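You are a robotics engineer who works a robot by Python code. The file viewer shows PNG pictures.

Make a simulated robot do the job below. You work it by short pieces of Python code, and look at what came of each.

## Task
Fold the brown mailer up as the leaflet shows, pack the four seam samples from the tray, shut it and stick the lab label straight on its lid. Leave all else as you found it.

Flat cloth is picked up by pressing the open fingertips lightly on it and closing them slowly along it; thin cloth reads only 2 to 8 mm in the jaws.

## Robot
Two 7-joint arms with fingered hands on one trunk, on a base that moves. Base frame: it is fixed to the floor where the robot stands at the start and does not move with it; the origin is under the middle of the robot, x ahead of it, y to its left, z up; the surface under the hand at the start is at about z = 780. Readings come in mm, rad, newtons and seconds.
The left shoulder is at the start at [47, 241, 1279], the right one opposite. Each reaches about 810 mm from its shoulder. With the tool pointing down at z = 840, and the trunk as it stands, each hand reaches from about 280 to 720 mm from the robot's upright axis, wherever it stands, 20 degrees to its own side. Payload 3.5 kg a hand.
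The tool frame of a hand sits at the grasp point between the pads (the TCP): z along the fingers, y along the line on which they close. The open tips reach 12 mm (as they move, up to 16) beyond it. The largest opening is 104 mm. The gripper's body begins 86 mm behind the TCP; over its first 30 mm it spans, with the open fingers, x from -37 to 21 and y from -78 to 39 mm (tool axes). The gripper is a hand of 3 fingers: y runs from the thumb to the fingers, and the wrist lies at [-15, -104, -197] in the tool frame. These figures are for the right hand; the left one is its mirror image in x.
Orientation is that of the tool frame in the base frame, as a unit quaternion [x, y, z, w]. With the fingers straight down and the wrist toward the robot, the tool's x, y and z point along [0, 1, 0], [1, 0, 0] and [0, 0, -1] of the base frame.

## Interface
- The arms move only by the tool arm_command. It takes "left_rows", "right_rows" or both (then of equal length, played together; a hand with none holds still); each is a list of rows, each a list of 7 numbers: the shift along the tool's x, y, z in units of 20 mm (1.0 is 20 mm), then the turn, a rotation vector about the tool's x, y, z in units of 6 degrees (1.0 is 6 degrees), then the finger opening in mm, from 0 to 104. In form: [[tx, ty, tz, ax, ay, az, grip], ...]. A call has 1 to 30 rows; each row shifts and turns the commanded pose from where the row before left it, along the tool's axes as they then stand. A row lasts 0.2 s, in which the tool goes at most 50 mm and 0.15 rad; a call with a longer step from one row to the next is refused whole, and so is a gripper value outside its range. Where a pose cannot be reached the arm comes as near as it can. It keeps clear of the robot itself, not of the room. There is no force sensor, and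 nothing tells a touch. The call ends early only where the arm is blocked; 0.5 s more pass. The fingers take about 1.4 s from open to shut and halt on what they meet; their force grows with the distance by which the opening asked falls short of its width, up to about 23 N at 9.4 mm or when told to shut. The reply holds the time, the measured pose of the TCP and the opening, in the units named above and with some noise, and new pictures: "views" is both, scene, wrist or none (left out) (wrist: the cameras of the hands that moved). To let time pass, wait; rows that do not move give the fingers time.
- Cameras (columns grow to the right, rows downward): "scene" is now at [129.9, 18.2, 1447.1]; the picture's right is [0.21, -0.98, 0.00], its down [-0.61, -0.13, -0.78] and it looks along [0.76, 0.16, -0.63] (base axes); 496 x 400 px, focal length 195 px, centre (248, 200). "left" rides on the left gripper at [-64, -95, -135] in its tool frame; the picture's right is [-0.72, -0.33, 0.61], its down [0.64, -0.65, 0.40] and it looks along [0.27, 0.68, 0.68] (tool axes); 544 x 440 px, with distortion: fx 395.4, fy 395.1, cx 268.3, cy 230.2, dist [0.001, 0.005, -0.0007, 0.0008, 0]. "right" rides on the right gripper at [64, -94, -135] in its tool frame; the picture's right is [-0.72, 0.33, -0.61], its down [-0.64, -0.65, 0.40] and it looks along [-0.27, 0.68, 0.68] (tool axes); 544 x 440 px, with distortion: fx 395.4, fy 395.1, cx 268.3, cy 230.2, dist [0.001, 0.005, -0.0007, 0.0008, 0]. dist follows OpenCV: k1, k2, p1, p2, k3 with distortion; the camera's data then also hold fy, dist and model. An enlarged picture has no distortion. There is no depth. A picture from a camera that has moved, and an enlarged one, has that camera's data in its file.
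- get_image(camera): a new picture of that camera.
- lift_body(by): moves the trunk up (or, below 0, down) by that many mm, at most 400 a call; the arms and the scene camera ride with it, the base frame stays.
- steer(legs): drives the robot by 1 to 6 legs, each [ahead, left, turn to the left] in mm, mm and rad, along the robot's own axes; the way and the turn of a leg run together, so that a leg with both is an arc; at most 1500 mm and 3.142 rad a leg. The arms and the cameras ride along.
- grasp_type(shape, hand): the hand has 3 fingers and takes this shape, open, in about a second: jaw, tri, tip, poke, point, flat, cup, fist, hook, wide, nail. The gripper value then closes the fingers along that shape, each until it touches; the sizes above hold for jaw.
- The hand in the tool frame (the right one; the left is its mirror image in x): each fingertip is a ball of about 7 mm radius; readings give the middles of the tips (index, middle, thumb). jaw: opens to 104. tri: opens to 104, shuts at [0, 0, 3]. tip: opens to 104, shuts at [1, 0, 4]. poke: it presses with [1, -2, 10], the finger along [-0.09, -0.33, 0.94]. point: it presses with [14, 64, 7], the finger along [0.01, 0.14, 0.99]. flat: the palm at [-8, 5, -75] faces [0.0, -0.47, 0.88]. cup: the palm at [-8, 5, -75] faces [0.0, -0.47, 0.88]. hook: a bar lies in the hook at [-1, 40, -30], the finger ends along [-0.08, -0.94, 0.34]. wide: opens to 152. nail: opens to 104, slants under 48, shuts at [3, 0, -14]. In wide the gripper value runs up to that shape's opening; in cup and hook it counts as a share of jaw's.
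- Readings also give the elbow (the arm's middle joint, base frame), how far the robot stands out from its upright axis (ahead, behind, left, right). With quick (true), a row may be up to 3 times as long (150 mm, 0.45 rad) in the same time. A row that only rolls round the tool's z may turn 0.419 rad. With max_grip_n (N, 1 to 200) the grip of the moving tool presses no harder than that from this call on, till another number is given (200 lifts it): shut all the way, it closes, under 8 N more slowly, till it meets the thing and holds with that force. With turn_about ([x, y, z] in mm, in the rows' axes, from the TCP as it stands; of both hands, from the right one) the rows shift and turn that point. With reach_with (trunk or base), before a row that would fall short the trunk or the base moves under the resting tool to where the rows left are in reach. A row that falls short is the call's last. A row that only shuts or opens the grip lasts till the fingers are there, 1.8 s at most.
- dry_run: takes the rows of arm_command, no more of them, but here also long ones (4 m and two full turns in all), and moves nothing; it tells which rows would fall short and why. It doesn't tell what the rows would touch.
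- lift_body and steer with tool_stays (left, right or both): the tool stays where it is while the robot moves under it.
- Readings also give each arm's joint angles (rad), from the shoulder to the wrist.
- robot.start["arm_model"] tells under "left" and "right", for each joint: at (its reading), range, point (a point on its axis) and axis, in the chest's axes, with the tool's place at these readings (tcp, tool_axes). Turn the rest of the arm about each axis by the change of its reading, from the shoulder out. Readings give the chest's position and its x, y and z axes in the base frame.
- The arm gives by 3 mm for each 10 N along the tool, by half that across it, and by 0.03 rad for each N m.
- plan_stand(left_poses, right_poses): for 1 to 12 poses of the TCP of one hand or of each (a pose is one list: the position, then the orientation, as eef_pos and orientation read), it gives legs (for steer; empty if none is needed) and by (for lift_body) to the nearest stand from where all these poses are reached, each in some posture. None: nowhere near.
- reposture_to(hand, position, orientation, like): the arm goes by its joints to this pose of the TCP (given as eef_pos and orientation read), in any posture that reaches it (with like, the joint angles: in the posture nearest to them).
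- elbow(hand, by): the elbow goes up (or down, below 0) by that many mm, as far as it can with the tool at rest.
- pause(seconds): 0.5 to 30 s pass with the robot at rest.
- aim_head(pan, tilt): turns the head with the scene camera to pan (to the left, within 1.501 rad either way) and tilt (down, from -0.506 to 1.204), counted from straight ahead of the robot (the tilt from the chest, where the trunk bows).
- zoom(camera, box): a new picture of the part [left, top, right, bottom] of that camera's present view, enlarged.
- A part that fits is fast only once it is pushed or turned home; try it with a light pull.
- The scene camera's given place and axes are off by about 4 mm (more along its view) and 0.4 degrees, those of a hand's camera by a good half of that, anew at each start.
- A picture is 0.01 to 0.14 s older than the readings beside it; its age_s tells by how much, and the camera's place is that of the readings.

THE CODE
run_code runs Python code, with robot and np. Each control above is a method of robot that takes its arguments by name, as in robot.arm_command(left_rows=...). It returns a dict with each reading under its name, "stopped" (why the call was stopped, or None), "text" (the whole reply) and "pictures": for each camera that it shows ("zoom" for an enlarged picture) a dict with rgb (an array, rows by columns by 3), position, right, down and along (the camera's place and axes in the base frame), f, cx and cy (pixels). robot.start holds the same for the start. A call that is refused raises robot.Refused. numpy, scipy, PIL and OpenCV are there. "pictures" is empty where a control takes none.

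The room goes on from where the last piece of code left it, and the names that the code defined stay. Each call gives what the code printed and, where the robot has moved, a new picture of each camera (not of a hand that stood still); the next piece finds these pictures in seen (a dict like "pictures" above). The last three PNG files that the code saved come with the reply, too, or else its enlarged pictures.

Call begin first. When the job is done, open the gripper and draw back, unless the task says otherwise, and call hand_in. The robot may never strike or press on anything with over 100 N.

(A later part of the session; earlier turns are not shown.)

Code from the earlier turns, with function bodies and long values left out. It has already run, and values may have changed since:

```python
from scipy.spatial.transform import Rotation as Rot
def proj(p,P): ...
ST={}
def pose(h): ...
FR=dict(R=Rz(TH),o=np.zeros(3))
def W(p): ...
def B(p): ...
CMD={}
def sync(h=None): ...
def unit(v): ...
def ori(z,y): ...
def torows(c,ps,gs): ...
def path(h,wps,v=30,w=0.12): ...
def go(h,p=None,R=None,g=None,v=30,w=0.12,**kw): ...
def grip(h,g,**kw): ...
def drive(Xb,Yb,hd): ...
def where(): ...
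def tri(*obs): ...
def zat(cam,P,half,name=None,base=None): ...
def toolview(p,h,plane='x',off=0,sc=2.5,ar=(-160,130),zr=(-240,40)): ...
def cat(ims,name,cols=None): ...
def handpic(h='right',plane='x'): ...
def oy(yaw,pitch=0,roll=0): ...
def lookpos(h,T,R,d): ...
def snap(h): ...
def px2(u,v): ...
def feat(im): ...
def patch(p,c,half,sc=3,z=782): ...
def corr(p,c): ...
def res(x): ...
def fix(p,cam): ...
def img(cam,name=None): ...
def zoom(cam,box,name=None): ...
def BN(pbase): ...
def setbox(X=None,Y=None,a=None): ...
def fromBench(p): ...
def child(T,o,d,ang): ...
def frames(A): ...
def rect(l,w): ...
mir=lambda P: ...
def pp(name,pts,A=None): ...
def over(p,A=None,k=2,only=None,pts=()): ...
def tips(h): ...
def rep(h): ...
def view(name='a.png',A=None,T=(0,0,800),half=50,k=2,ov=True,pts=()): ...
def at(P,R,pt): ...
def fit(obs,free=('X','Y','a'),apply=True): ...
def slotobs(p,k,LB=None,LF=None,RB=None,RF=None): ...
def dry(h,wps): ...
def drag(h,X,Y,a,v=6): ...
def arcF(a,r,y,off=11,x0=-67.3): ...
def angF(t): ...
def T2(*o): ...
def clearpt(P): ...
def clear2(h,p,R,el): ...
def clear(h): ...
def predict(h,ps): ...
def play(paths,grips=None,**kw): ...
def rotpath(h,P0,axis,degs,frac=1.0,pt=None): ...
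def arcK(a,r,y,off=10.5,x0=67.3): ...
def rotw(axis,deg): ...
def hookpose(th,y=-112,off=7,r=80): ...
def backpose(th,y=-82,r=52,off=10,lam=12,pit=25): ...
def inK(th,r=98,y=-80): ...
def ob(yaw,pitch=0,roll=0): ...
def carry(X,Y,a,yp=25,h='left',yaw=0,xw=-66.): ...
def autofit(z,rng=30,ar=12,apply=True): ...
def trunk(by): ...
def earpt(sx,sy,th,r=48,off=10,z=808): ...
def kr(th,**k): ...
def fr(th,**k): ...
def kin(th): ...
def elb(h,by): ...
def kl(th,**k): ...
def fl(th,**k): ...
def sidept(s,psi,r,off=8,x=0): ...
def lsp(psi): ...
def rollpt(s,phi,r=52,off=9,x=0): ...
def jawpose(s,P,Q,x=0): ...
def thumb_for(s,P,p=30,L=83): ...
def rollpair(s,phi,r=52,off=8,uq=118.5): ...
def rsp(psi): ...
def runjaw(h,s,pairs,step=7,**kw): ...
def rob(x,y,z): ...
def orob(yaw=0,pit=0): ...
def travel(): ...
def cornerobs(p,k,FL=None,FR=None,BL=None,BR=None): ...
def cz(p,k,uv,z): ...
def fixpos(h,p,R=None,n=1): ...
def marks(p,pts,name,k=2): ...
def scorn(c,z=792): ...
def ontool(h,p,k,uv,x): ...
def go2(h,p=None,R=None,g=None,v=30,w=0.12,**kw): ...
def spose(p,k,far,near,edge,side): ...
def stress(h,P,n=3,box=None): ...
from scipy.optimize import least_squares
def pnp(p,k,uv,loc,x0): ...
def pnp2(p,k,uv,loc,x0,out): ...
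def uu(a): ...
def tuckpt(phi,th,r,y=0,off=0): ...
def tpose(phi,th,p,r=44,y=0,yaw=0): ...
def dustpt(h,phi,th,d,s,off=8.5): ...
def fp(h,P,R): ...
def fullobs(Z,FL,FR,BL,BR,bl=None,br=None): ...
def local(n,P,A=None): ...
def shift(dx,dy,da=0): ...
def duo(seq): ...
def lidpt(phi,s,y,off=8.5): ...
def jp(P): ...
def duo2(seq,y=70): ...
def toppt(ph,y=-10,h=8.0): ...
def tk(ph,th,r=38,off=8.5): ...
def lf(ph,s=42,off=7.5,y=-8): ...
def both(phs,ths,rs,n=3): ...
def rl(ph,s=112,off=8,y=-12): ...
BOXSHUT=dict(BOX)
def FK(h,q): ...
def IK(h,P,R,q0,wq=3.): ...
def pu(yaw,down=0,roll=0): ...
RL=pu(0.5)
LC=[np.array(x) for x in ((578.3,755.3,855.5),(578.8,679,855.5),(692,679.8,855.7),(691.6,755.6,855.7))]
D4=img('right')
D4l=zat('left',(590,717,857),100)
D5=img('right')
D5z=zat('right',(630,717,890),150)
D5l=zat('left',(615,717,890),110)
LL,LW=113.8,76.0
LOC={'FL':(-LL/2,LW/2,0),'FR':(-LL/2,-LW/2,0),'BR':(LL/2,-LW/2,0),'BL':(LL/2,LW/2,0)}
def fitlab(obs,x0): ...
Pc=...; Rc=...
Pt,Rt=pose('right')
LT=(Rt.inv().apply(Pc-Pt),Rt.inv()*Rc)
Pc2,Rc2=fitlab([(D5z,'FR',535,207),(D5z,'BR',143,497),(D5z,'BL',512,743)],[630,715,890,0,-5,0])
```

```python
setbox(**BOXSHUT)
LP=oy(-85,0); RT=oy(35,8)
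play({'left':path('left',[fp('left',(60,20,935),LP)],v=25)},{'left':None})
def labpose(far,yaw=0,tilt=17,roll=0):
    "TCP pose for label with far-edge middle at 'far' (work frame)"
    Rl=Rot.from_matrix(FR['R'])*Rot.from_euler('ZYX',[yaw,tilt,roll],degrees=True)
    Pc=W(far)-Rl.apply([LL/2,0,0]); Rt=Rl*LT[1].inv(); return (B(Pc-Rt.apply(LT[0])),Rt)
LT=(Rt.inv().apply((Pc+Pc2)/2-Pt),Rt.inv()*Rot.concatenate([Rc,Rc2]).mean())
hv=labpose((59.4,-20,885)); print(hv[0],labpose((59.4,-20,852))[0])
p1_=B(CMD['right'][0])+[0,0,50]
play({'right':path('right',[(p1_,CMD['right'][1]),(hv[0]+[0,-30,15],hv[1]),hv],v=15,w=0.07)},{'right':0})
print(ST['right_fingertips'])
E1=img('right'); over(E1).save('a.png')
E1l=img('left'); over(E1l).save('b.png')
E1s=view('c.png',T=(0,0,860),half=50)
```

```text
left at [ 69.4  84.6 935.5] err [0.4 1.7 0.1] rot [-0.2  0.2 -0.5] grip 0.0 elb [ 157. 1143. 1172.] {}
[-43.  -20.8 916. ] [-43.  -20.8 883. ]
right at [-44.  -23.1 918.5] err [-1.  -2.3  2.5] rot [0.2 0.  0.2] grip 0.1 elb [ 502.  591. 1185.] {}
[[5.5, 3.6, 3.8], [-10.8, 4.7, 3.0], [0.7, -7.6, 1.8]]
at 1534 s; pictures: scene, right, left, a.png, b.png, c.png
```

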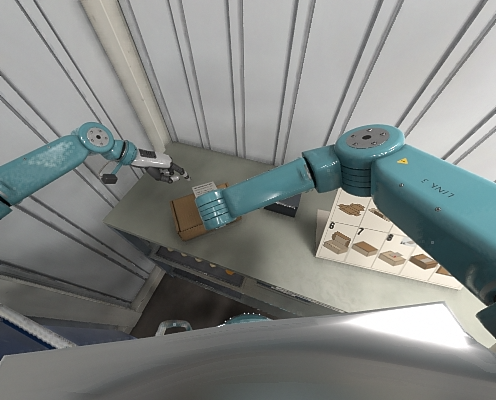

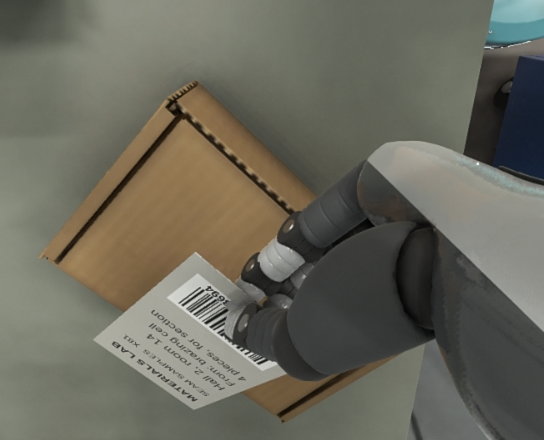

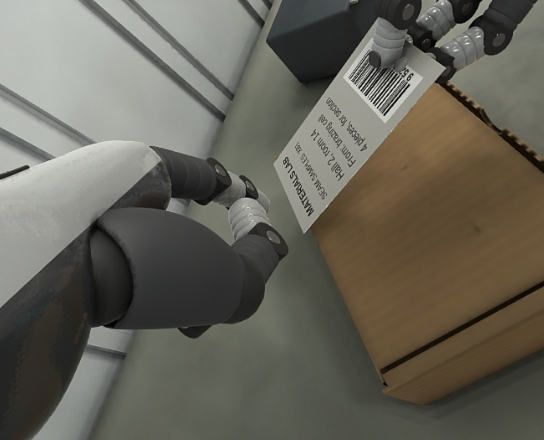

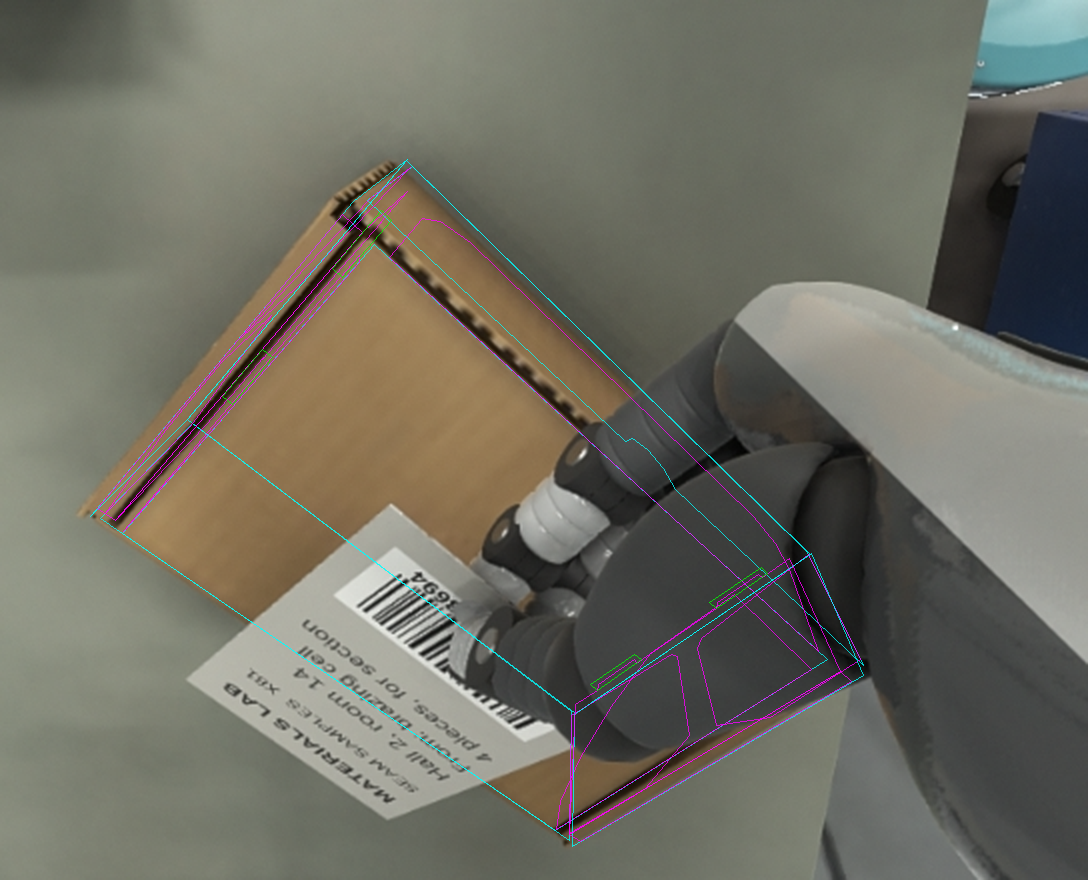

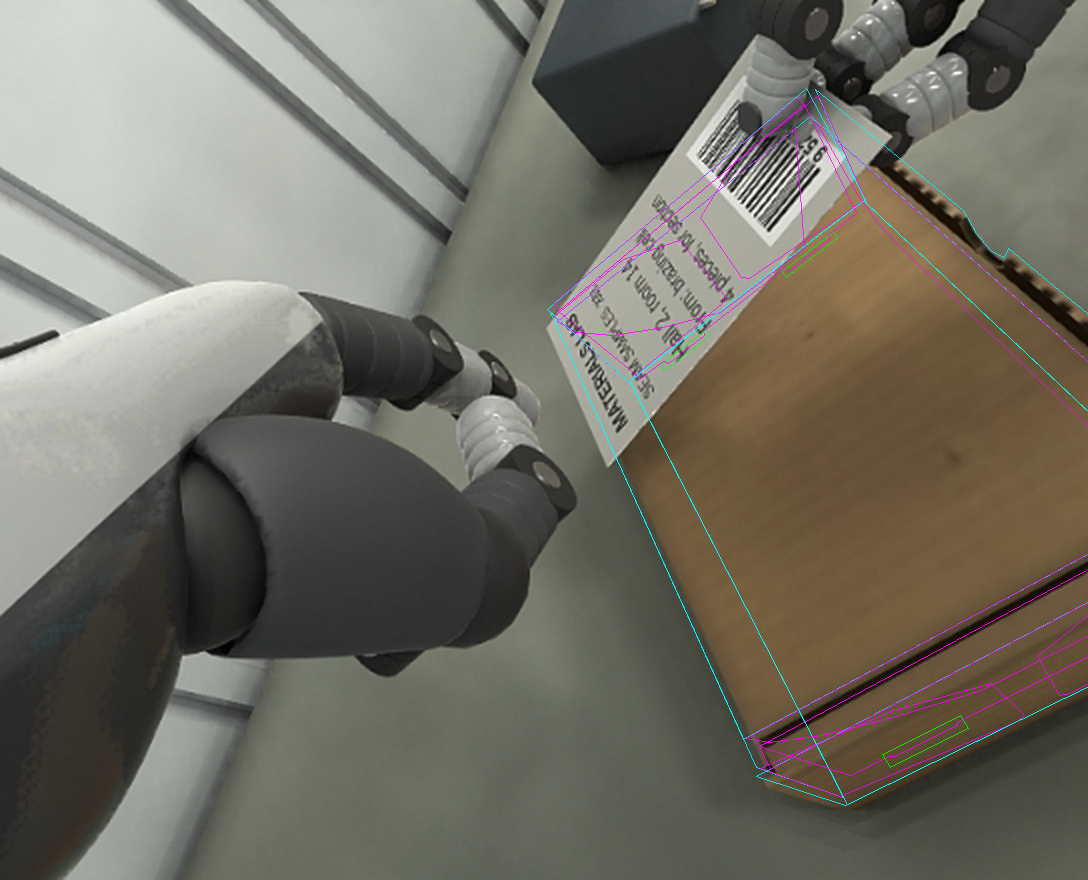

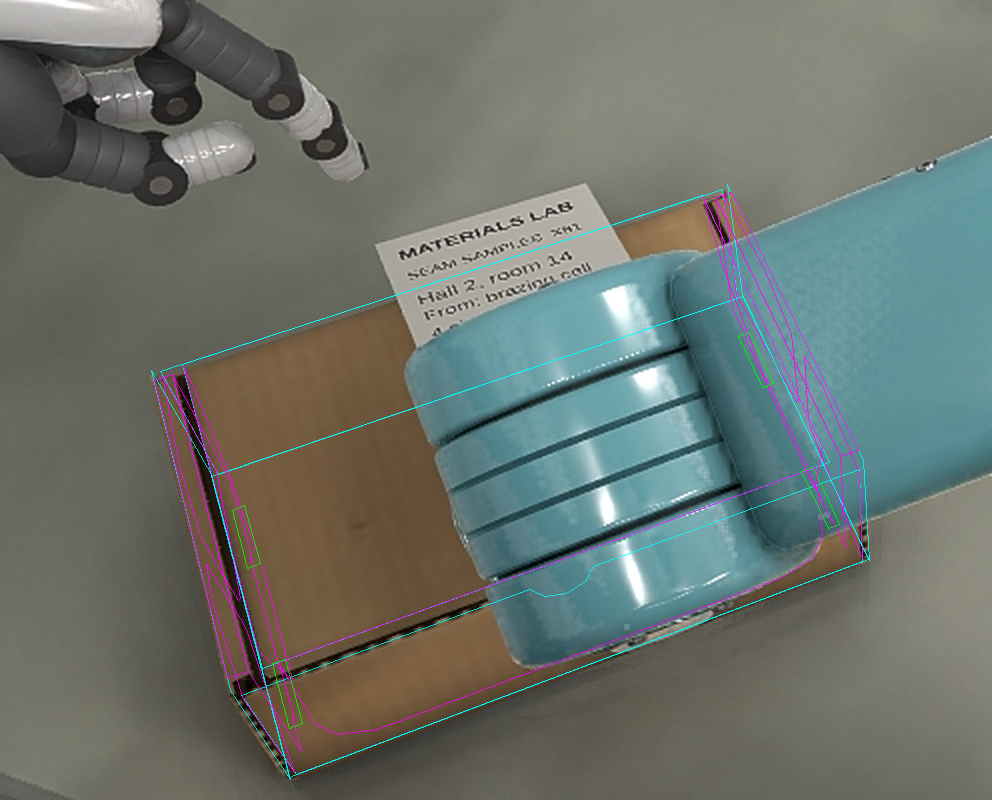

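```python
E1z=zoom('right',[30,75,400,435]); over(E1z,only=[]).save('a.png')
E1lz=zoom('left',[200,0,544,410]); over(E1lz,only=[]).save('b.png')
print(E1z['rgb'].shape,E1lz['rgb'].shape)
```

```text
(442, 544, 3) (442, 544, 3)
at 1534 s; pictures: a.png, b.png
```

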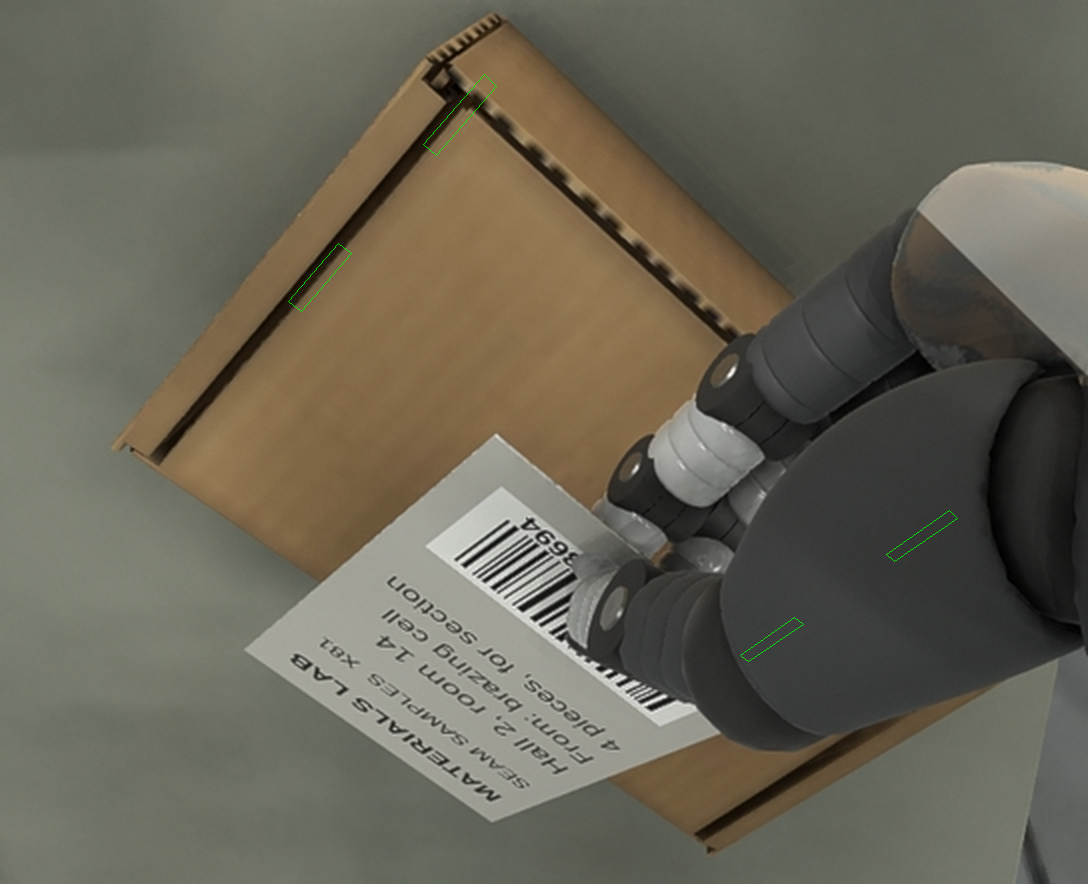

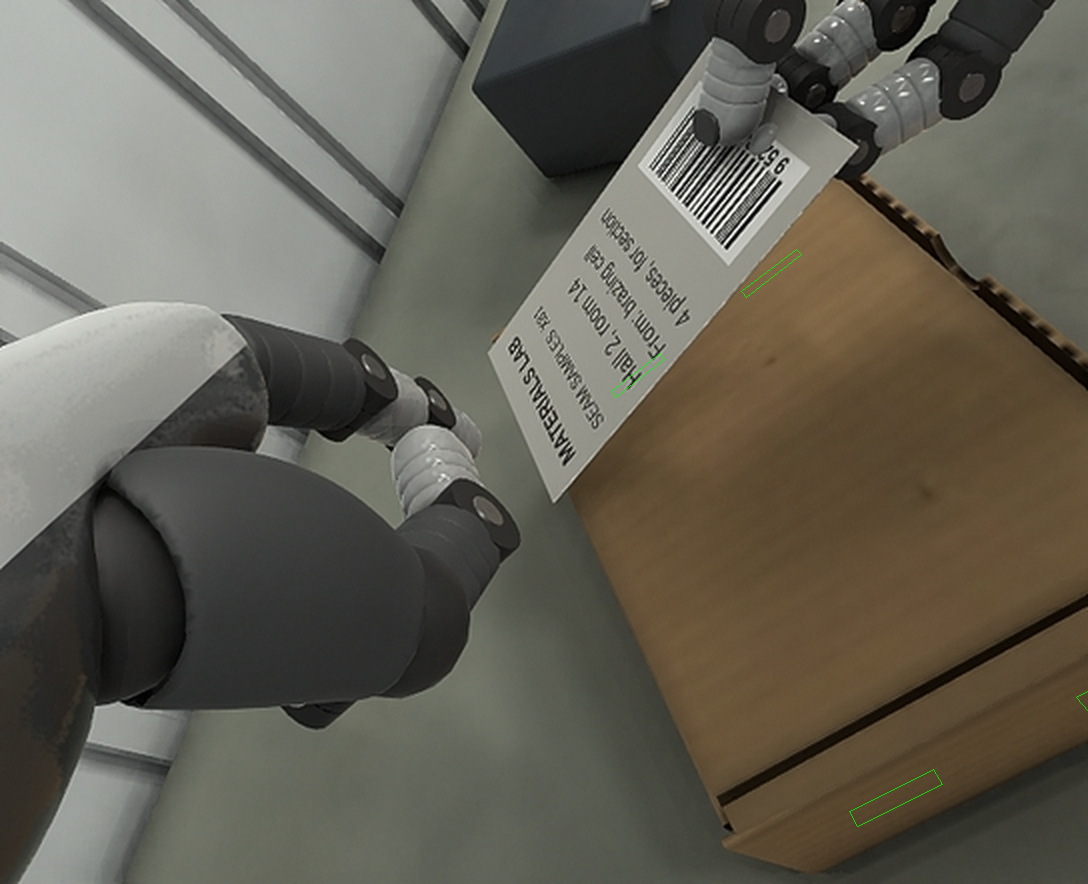

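```python
SLOTS=[]
Pc,Rc=fitlab([(E1z,'FR',497,433),(E1z,'BR',245,649),(E1z,'BL',492,823),(E1lz,'BR',488,352),(E1lz,'BL',554,503),(E1lz,'FL',857,147)],[5,-20,900,0,15,0])
Pc2,Rc2=fitlab([(E1z,'FR',497,433),(E1z,'BR',245,649),(E1z,'BL',492,823)],[5,-20,900,0,15,0])
for P_,R_ in ((Pc,Rc),(Pc2,Rc2)): print([B(P_+R_.apply(v)) for v in LOC.values()])
print('lid BL'); T2((E1z,2,694,835),(E1lz,2,717,797))
for z in (851.5,):
    print('R cam: lid BR',cz(E1z,2,(160,465),z),'BL',cz(E1z,2,(694,835),z),'back mid',cz(E1z,2,(318,581),z),cz(E1z,2,(611,778),z),'FR',cz(E1z,2,(467,107),z-2),'front',cz(E1z,2,(720,343),z-2))
    print('L cam: lid BL',cz(E1lz,2,(717,797),z),'back',cz(E1lz,2,(568,492),z),'front',cz(E1lz,2,(848,183),z-2),cz(E1lz,2,(1088,395),z-2),'side',cz(E1lz,2,(1088,594),z-1.5))
```

```text
label centre [  5.1 -20.7 904.2] yaw,pitch(down),roll [ 2.6 14.6  2.3] res [  4.  -2.   6.   2.   9.  -9. -11.  -1.  -9.  -4.  -8.   0.]
label centre [  4.9 -22.  907.1] yaw,pitch(down),roll [ 2.1 15.2  4. ] res [-0.  0. -0. -0. -0.  0.]
[array([-51.2,  14.8, 920. ]), array([-48.5, -61.1, 917.1]), array([ 61.5, -56.2, 888.3]), array([ 58.8,  19.7, 891.3])]
[array([-50.7,  13.9, 924.7]), array([-49.3, -61.9, 919.5]), array([ 60.4, -57.9, 889.6]), array([ 59. ,  17.9, 894.7])]
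lid BL
(array([ 66. ,  98.5, 849.6]), array([2.6, 2.6]))
R cam: lid BR [  66.3 -100.   851.5] BL [ 67.3  96.6 851.5] back mid [ 68.5 -48.9 851.5] [ 67.3  60.2 851.5] FR [ -62.6 -100.4  849.5] front [-61.9 -23.6 849.5]
L cam: lid BL [ 62.9 100.6 851.5] back [ 65.3 -11.5 851.5] front [-63.8 -48.5 849.5] [-63.3  59.2 849.5] side [-33.5  99.8 850. ]
at 1534 s; pictures: none, as the robot has not moved
```

```python
Pt,Rt=pose('right')
LT=(Rt.inv().apply((Pc+Pc2)/2-Pt),Rt.inv()*Rot.concatenate([Rc,Rc2]).mean())
print([ (LT[0]+LT[1].apply(v)).round(1) for v in LOC.values()])
hv=labpose((59.1,-20.5,860),0,16); print(hv[0])
sync('right')
play({'right':path('right',[hv],v=12,w=0.05)},{'right':0})
play({'left':path('left',[fp('left',(46,-10,900),LP)],v=25)},{'left':None})
E2z=zoom('right',[30,75,400,435]); over(E2z,only=[]).save('a.png')
E2lz=zoom('left',[200,0,544,410]); over(E2lz,only=[]).save('b.png')
print(ST['right_fingertips'])
```

```text
[array([-37.6,   0. ,  -7.2]), array([38.3,  0.9, -5.2]), array([ 35.5, -11.9, 107.8]), array([-40.5, -12.7, 105.8])]
[-44.4 -20.3 889.4]
right at [-42.9 -18.4 889. ] err [ 1.5  1.9 -0.4] rot [-0.2 -0.3 -0.3] grip 0.1 elb [ 484.  602. 1172.] {}
left at [ 56.2  52.9 899.9] err [ 1.3  0.1 -0.5] rot [-0.2  0.2 -0.4] grip 0.0 elb [ 173. 1125. 1159.] {}
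[[5.5, 3.6, 3.8], [-10.8, 4.7, 3.0], [0.7, -7.6, 1.8]]
at 1536 s; pictures: scene, right, left, a.png, b.png
```

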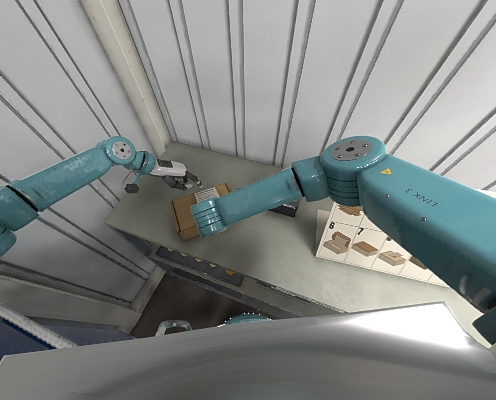

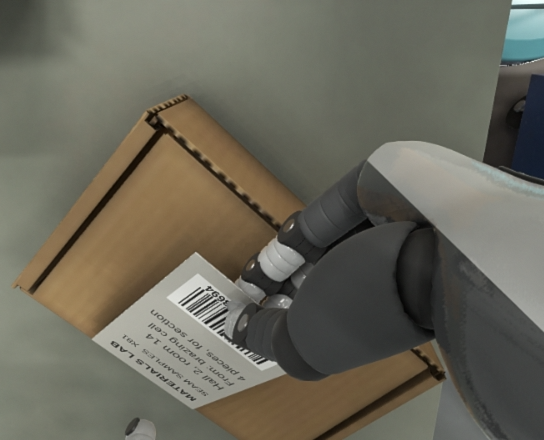

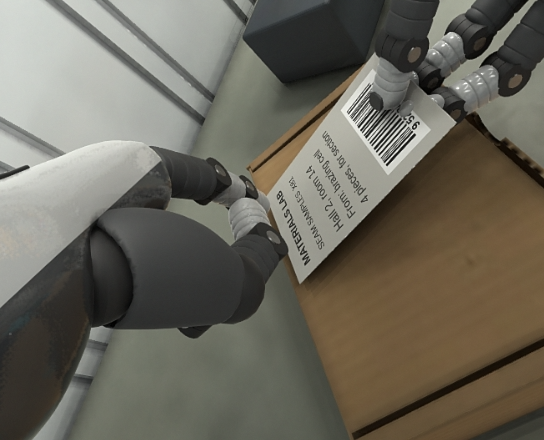

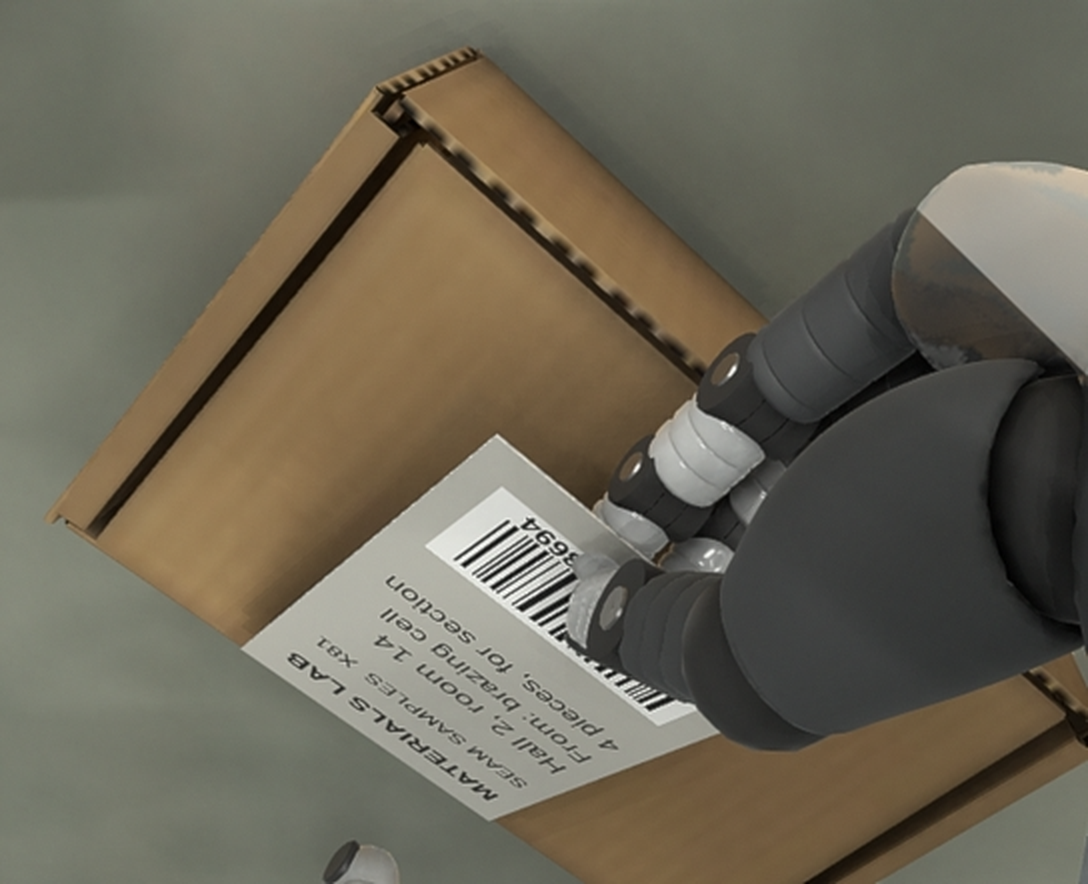

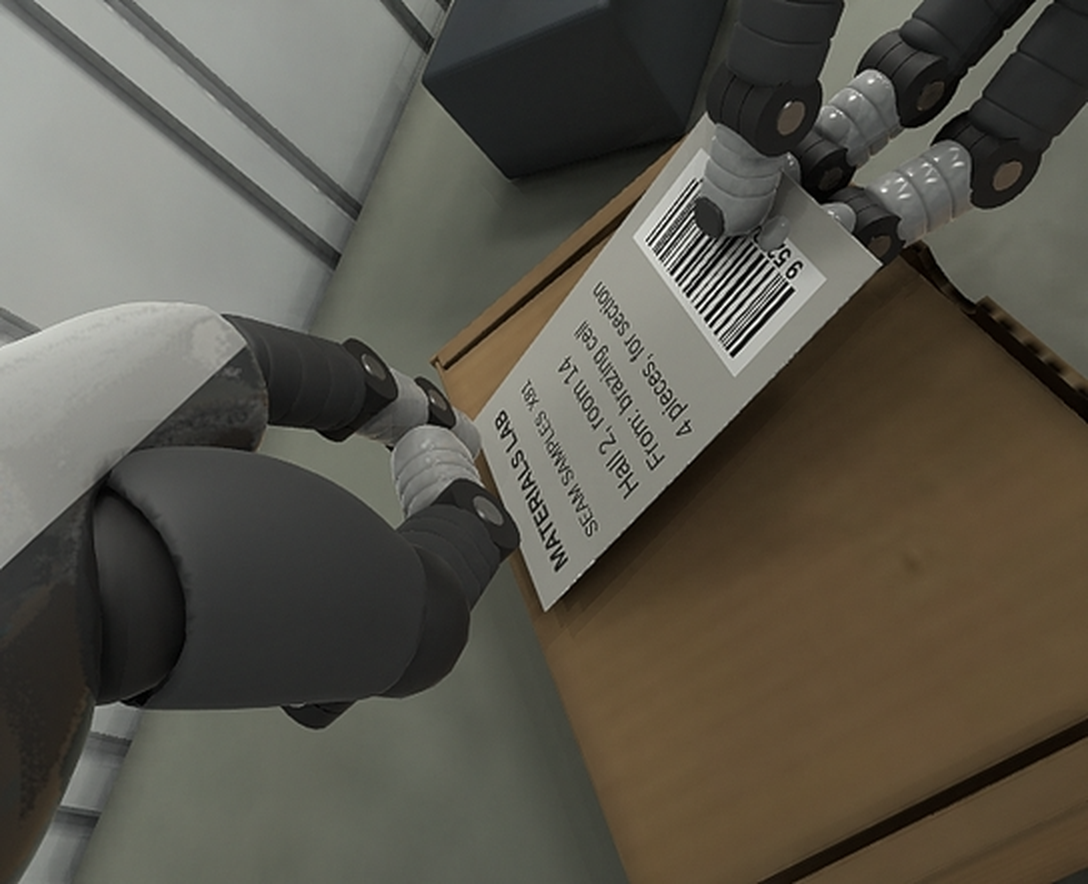

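```python
Pc,Rc=fitlab([(E2z,'FR',497,434),(E2z,'BR',241,649),(E2z,'BL',488,821),(E2lz,'BL',545,611),(E2lz,'FL',885,264)],[5,-20,880,0,15,0])
Pc2,Rc2=fitlab([(E2z,'FR',497,434),(E2z,'BR',241,649),(E2z,'BL',488,821)],[5,-20,880,0,15,0])
for P_,R_ in ((Pc,Rc),(Pc2,Rc2)): print([B(P_+R_.apply(v)) for v in LOC.values()])
print('lid BR'); T2((E2z,2,97,540),(E2lz,2,441,367)); print('label BL'); T2((E2z,2,488,821),(E2lz,2,545,611))
z=851.5
print('R cam: lid BR',cz(E2z,2,(97,540),z),'back',cz(E2z,2,(240,645),z),cz(E2z,2,(588,883),z),'FR',cz(E2z,2,(423,147),z-2),'FL',cz(E2z,2,(1063,716),z-2),'left side',cz(E2z,2,(826,883),z-.5))
print('L cam: lid BR',cz(E2lz,2,(441,367),z),'back',cz(E2lz,2,(626,883),z),cz(E2lz,2,(535,620),z),'front',cz(E2lz,2,(1088,423),z-2))
for z in (855,858,861): print(z,cz(E2z,2,(241,649),z),cz(E2z,2,(488,821),z),cz(E2lz,2,(545,611),z))
```

```text
label centre [  5.  -19.1 874.4] yaw,pitch(down),roll [ 0.1 15.8 -1.9] res [ 4. -2. -0.  4.  7. -5. -4. -3. -6.  0.]
label centre [  6.8 -19.3 874.2] yaw,pitch(down),roll [-0.2 16.3  0.1] res [-0.  0. -0.  0. -0.  0.]
[array([-50.1,  18.8, 888.6]), array([-49.3, -57.1, 891.1]), array([ 60.2, -57. , 860.1]), array([ 59.4,  18.9, 857.7])]
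[array([-47.7,  18.8, 890.2]), array([-48. , -57.2, 890. ]), array([ 61.3, -57.5, 858.1]), array([ 61.5,  18.5, 858.3])]
lid BR
(array([ 65.7, -98.2, 851.3]), array([0.6, 0.6]))
label BL
(array([ 60.2,  19.1, 857.5]), array([1.7, 1.7]))
R cam: lid BR [ 66.3 -98.4 851.5] back [ 67.9 -57.4 851.5] [ 67.2  56.4 851.5] FR [-61.1 -98.6 849.5] FL [-62.1  93.4 849.5] left side [ 18.5  98.9 851. ]
L cam: lid BR [ 65.  -97.1 851.5] back [ 66.5  87.7 851.5] [ 65.   16.8 851.5] front [-63.3  51.3 849.5]
855 [ 64.8 -57.  855. ] [ 65.3  20.5 855. ] [ 59.7  18.7 855. ]
858 [ 61.4 -57.5 858. ] [ 61.9  18.7 858. ] [ 58.3  20.7 858. ]
861 [ 58.  -57.9 861. ] [ 58.5  16.9 861. ] [ 57.   22.8 861. ]
at 1536 s; pictures: none, as the robot has not moved
```

```python
Pn=B(CMD['right'][0])+np.array([-1.5,-0.5,-6.3]); RR=CMD['right'][1]
play({'right':path('right',[(Pn,RR)],v=5)},{'right':0})
sync('left')
play({'left':path('left',[fp('left',(49.5,-20,872),LP)],v=20)},{'left':None}); print(tips('left')[0])
E3z=zoom('right',[10,100,400,440]); over(E3z,only=[]).save('a.png')
E3lz=zoom('left',[200,30,544,380]); over(E3lz,only=[]).save('b.png')
```

```text
right at [-45.3 -19.9 882. ] err [ 0.6  0.9 -1.1] rot [-0.2 -0.6 -0.2] grip 0.1 elb [ 485.  606. 1168.] {}
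left at [ 57.1  40.7 873.1] err [-1.4 -2.1  0.7] rot [-0.2  0.2  0.1] grip 0.0 elb [ 185. 1110. 1142.] {}
[ 48.6 -21.9 872.6]
at 1537 s; pictures: scene, right, left, a.png, b.png
```

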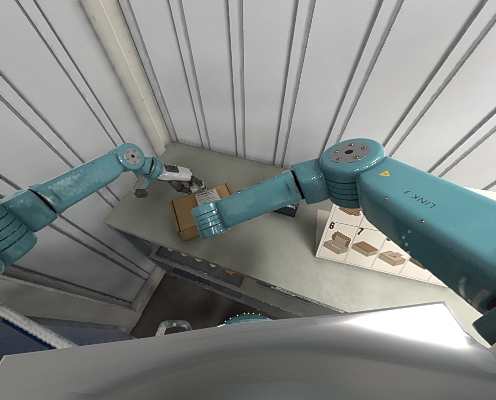

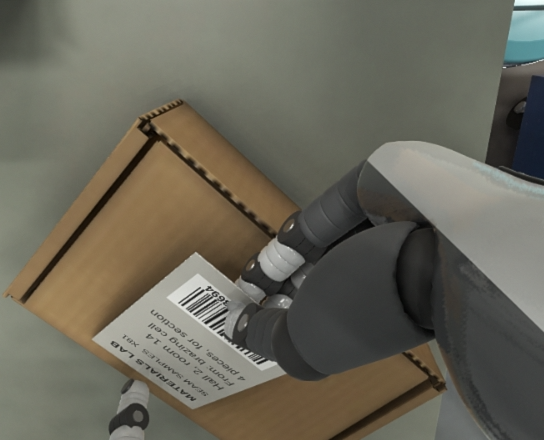

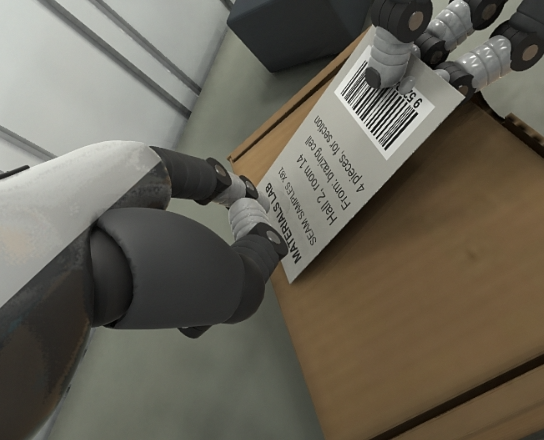

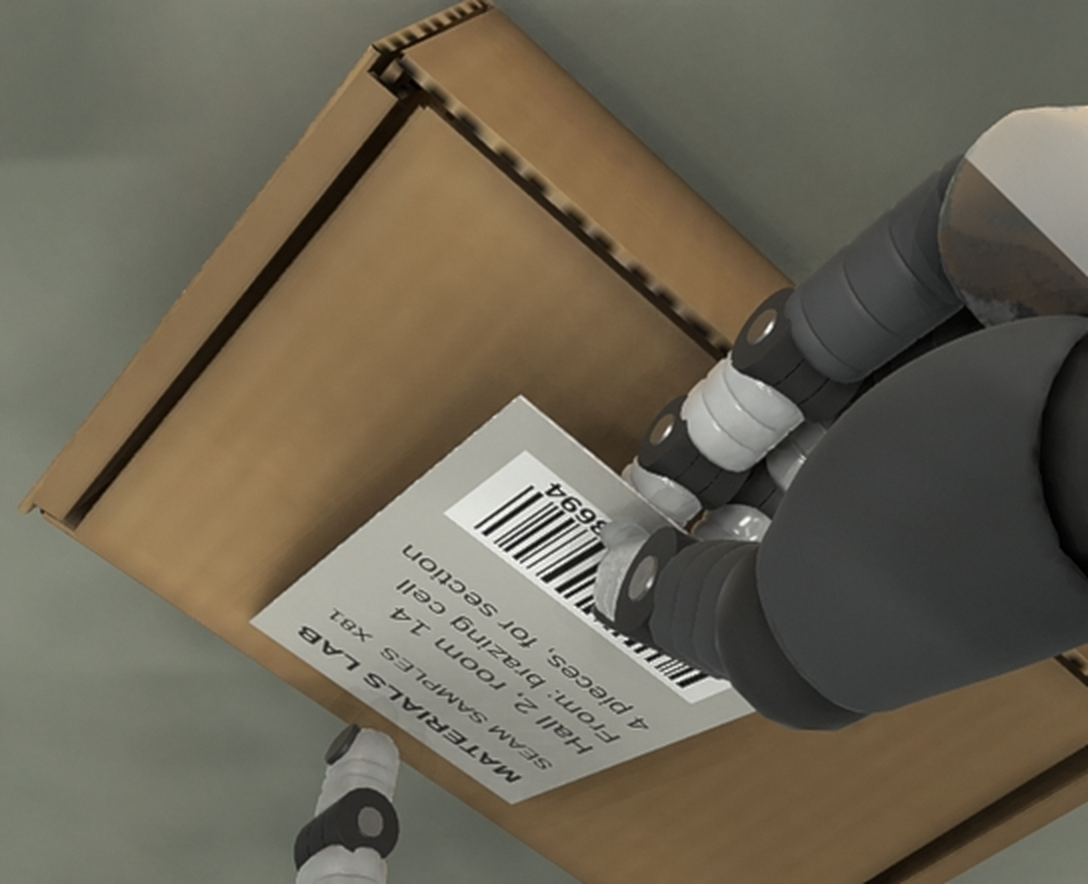

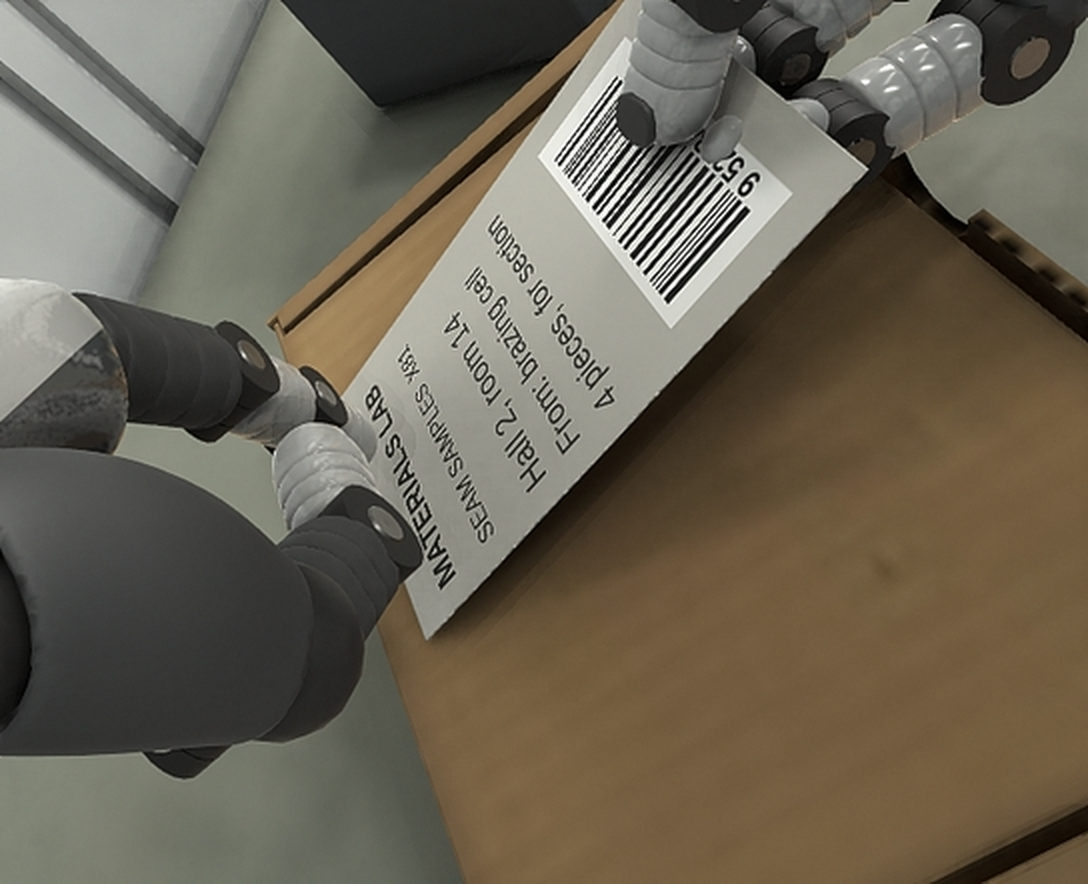

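```python
z=851.5
print('R: label',cz(E3z,2,(249,622),z),cz(E3z,2,(512,804),z),'lid back',cz(E3z,2,(74,532),z),cz(E3z,2,(240,650),z),cz(E3z,2,(582,883),z))
print('L: label',cz(E3lz,2,(427,640),z),'lid back',cz(E3lz,2,(380,635),z),cz(E3lz,2,(465,883),z),cz(E3lz,2,(282,335),z))
T2((E3z,2,512,804),(E3lz,2,427,640))
play({'left':path('left',[fp('left',(50,-20,860),LP)],v=6)},{'left':None}); print(tips('left')[0],ST['left_fingertips'][0])
E4z=zoom('right',[10,100,400,440]); over(E4z,only=[]).save('a.png')
E4lz=zoom('left',[200,30,544,380]); over(E4lz,only=[]).save('b.png')
```

```text
R: label [ 59.5 -58.9 851.5] [ 59.7  18.  851.5] lid back [ 67.1 -99.7 851.5] [ 68.3 -55.8 851.5] [ 68.4  48.1 851.5]
L: label [ 56.3  21.3 851.5] lid back [ 66.2  13.3 851.5] [ 65.7  68.5 851.5] [ 65.8 -93.6 851.5]
(array([ 58.8,  18.9, 850.1]), array([1.8, 1.8]))
left at [ 56.5  42.  861.3] err [-2.5 -0.8  0.9] rot [ 0.  -0.3  0.1] grip 0.0 elb [ 188. 1106. 1138.] {}
[ 47.8 -21.7 861.5] [-14.1, 62.8, -0.1]
at 1538 s; pictures: scene, left, a.png, b.png
```

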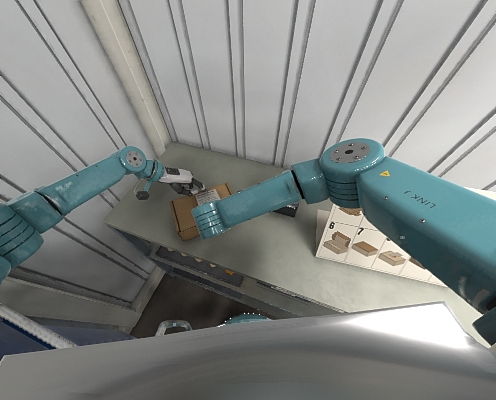

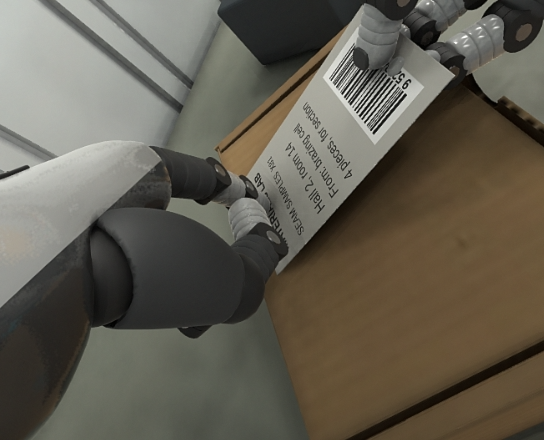

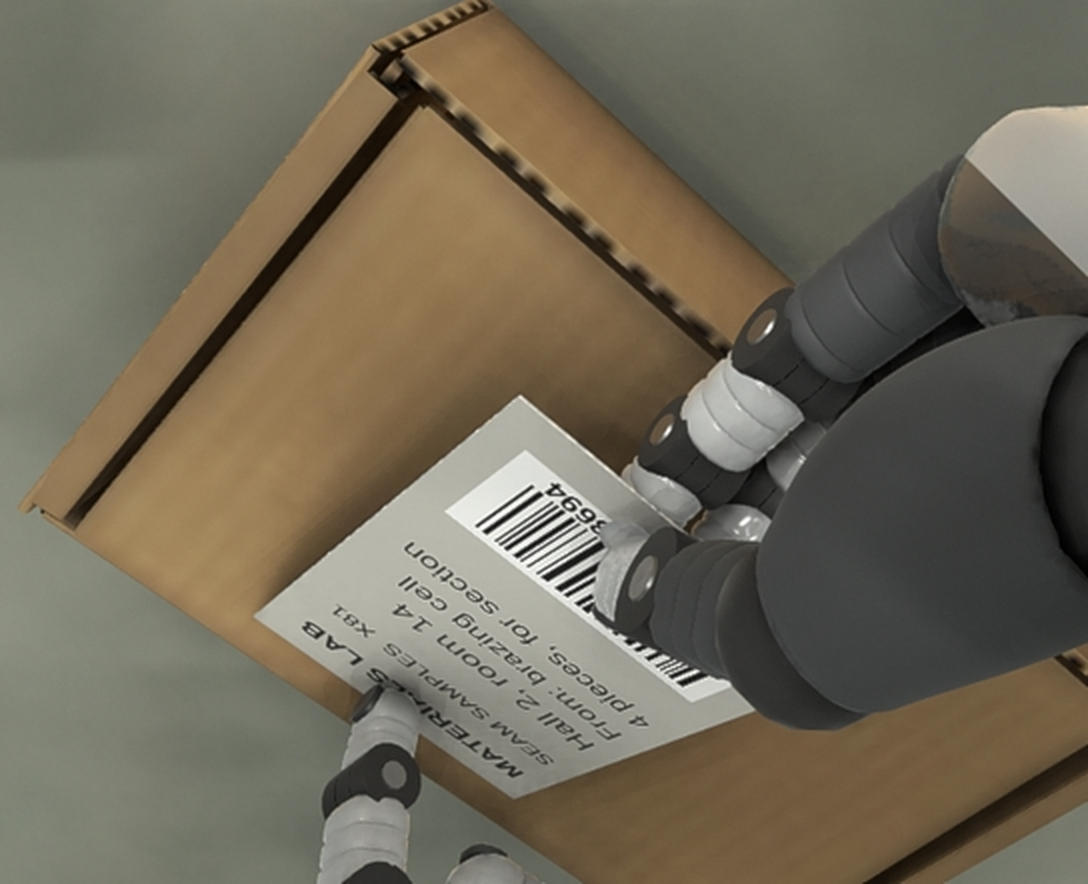

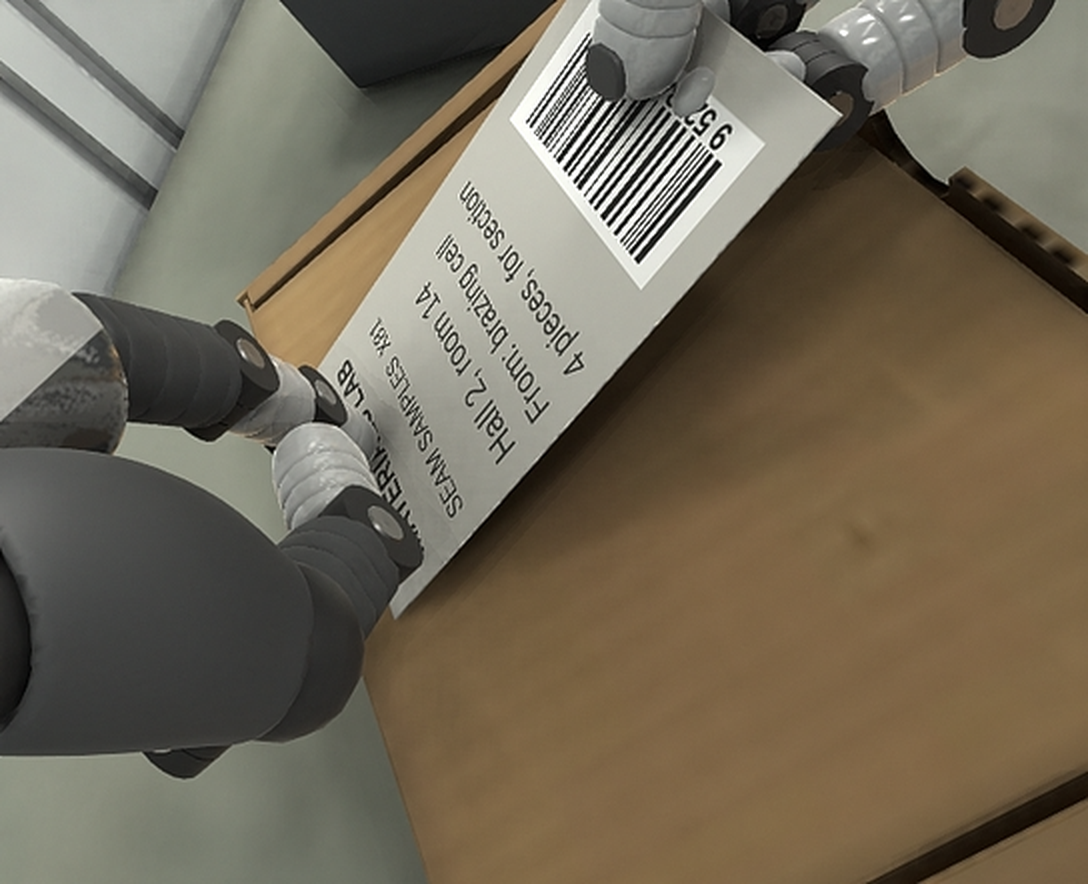

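```python
play({'left':path('left',[fp('left',(50,-20,858.3),LP)],v=6)},{'left':None}); print(tips('left')[0],ST['left_fingertips'][0])
E5z=zoom('right',[10,100,400,440]); over(E5z,only=[]).save('c.png')
grip('right',7); print(tips('right'),tips('left')[0])
E6z=zoom('right',[10,100,400,440]); over(E6z,only=[]).save('a.png')
E6lz=zoom('left',[200,0,544,350]); over(E6lz,only=[]).save('b.png')
```

```text
left at [ 58.1  43.  861.6] err [-0.9  0.2  2.9] rot [ 0.  -0.2  0.1] grip 95.8 elb [ 190. 1104. 1137.] {}
[ 49.4 -20.8 861.7] [-14.1, 62.8, -0.1]
right at [-45.3 -19.9 882.1] err [ 0.6  0.9 -1. ] rot [-0.2 -0.6 -0.2] grip 7.0 elb [ 485.  606. 1168.] {}
[[-44.4 -26.4 874.2]
 [-45.1  -9.4 874.3]
 [-39.8 -20.  890.3]] [ 49.3 -20.8 861.8]
at 1540 s; pictures: scene, right, c.png, a.png, b.png
```

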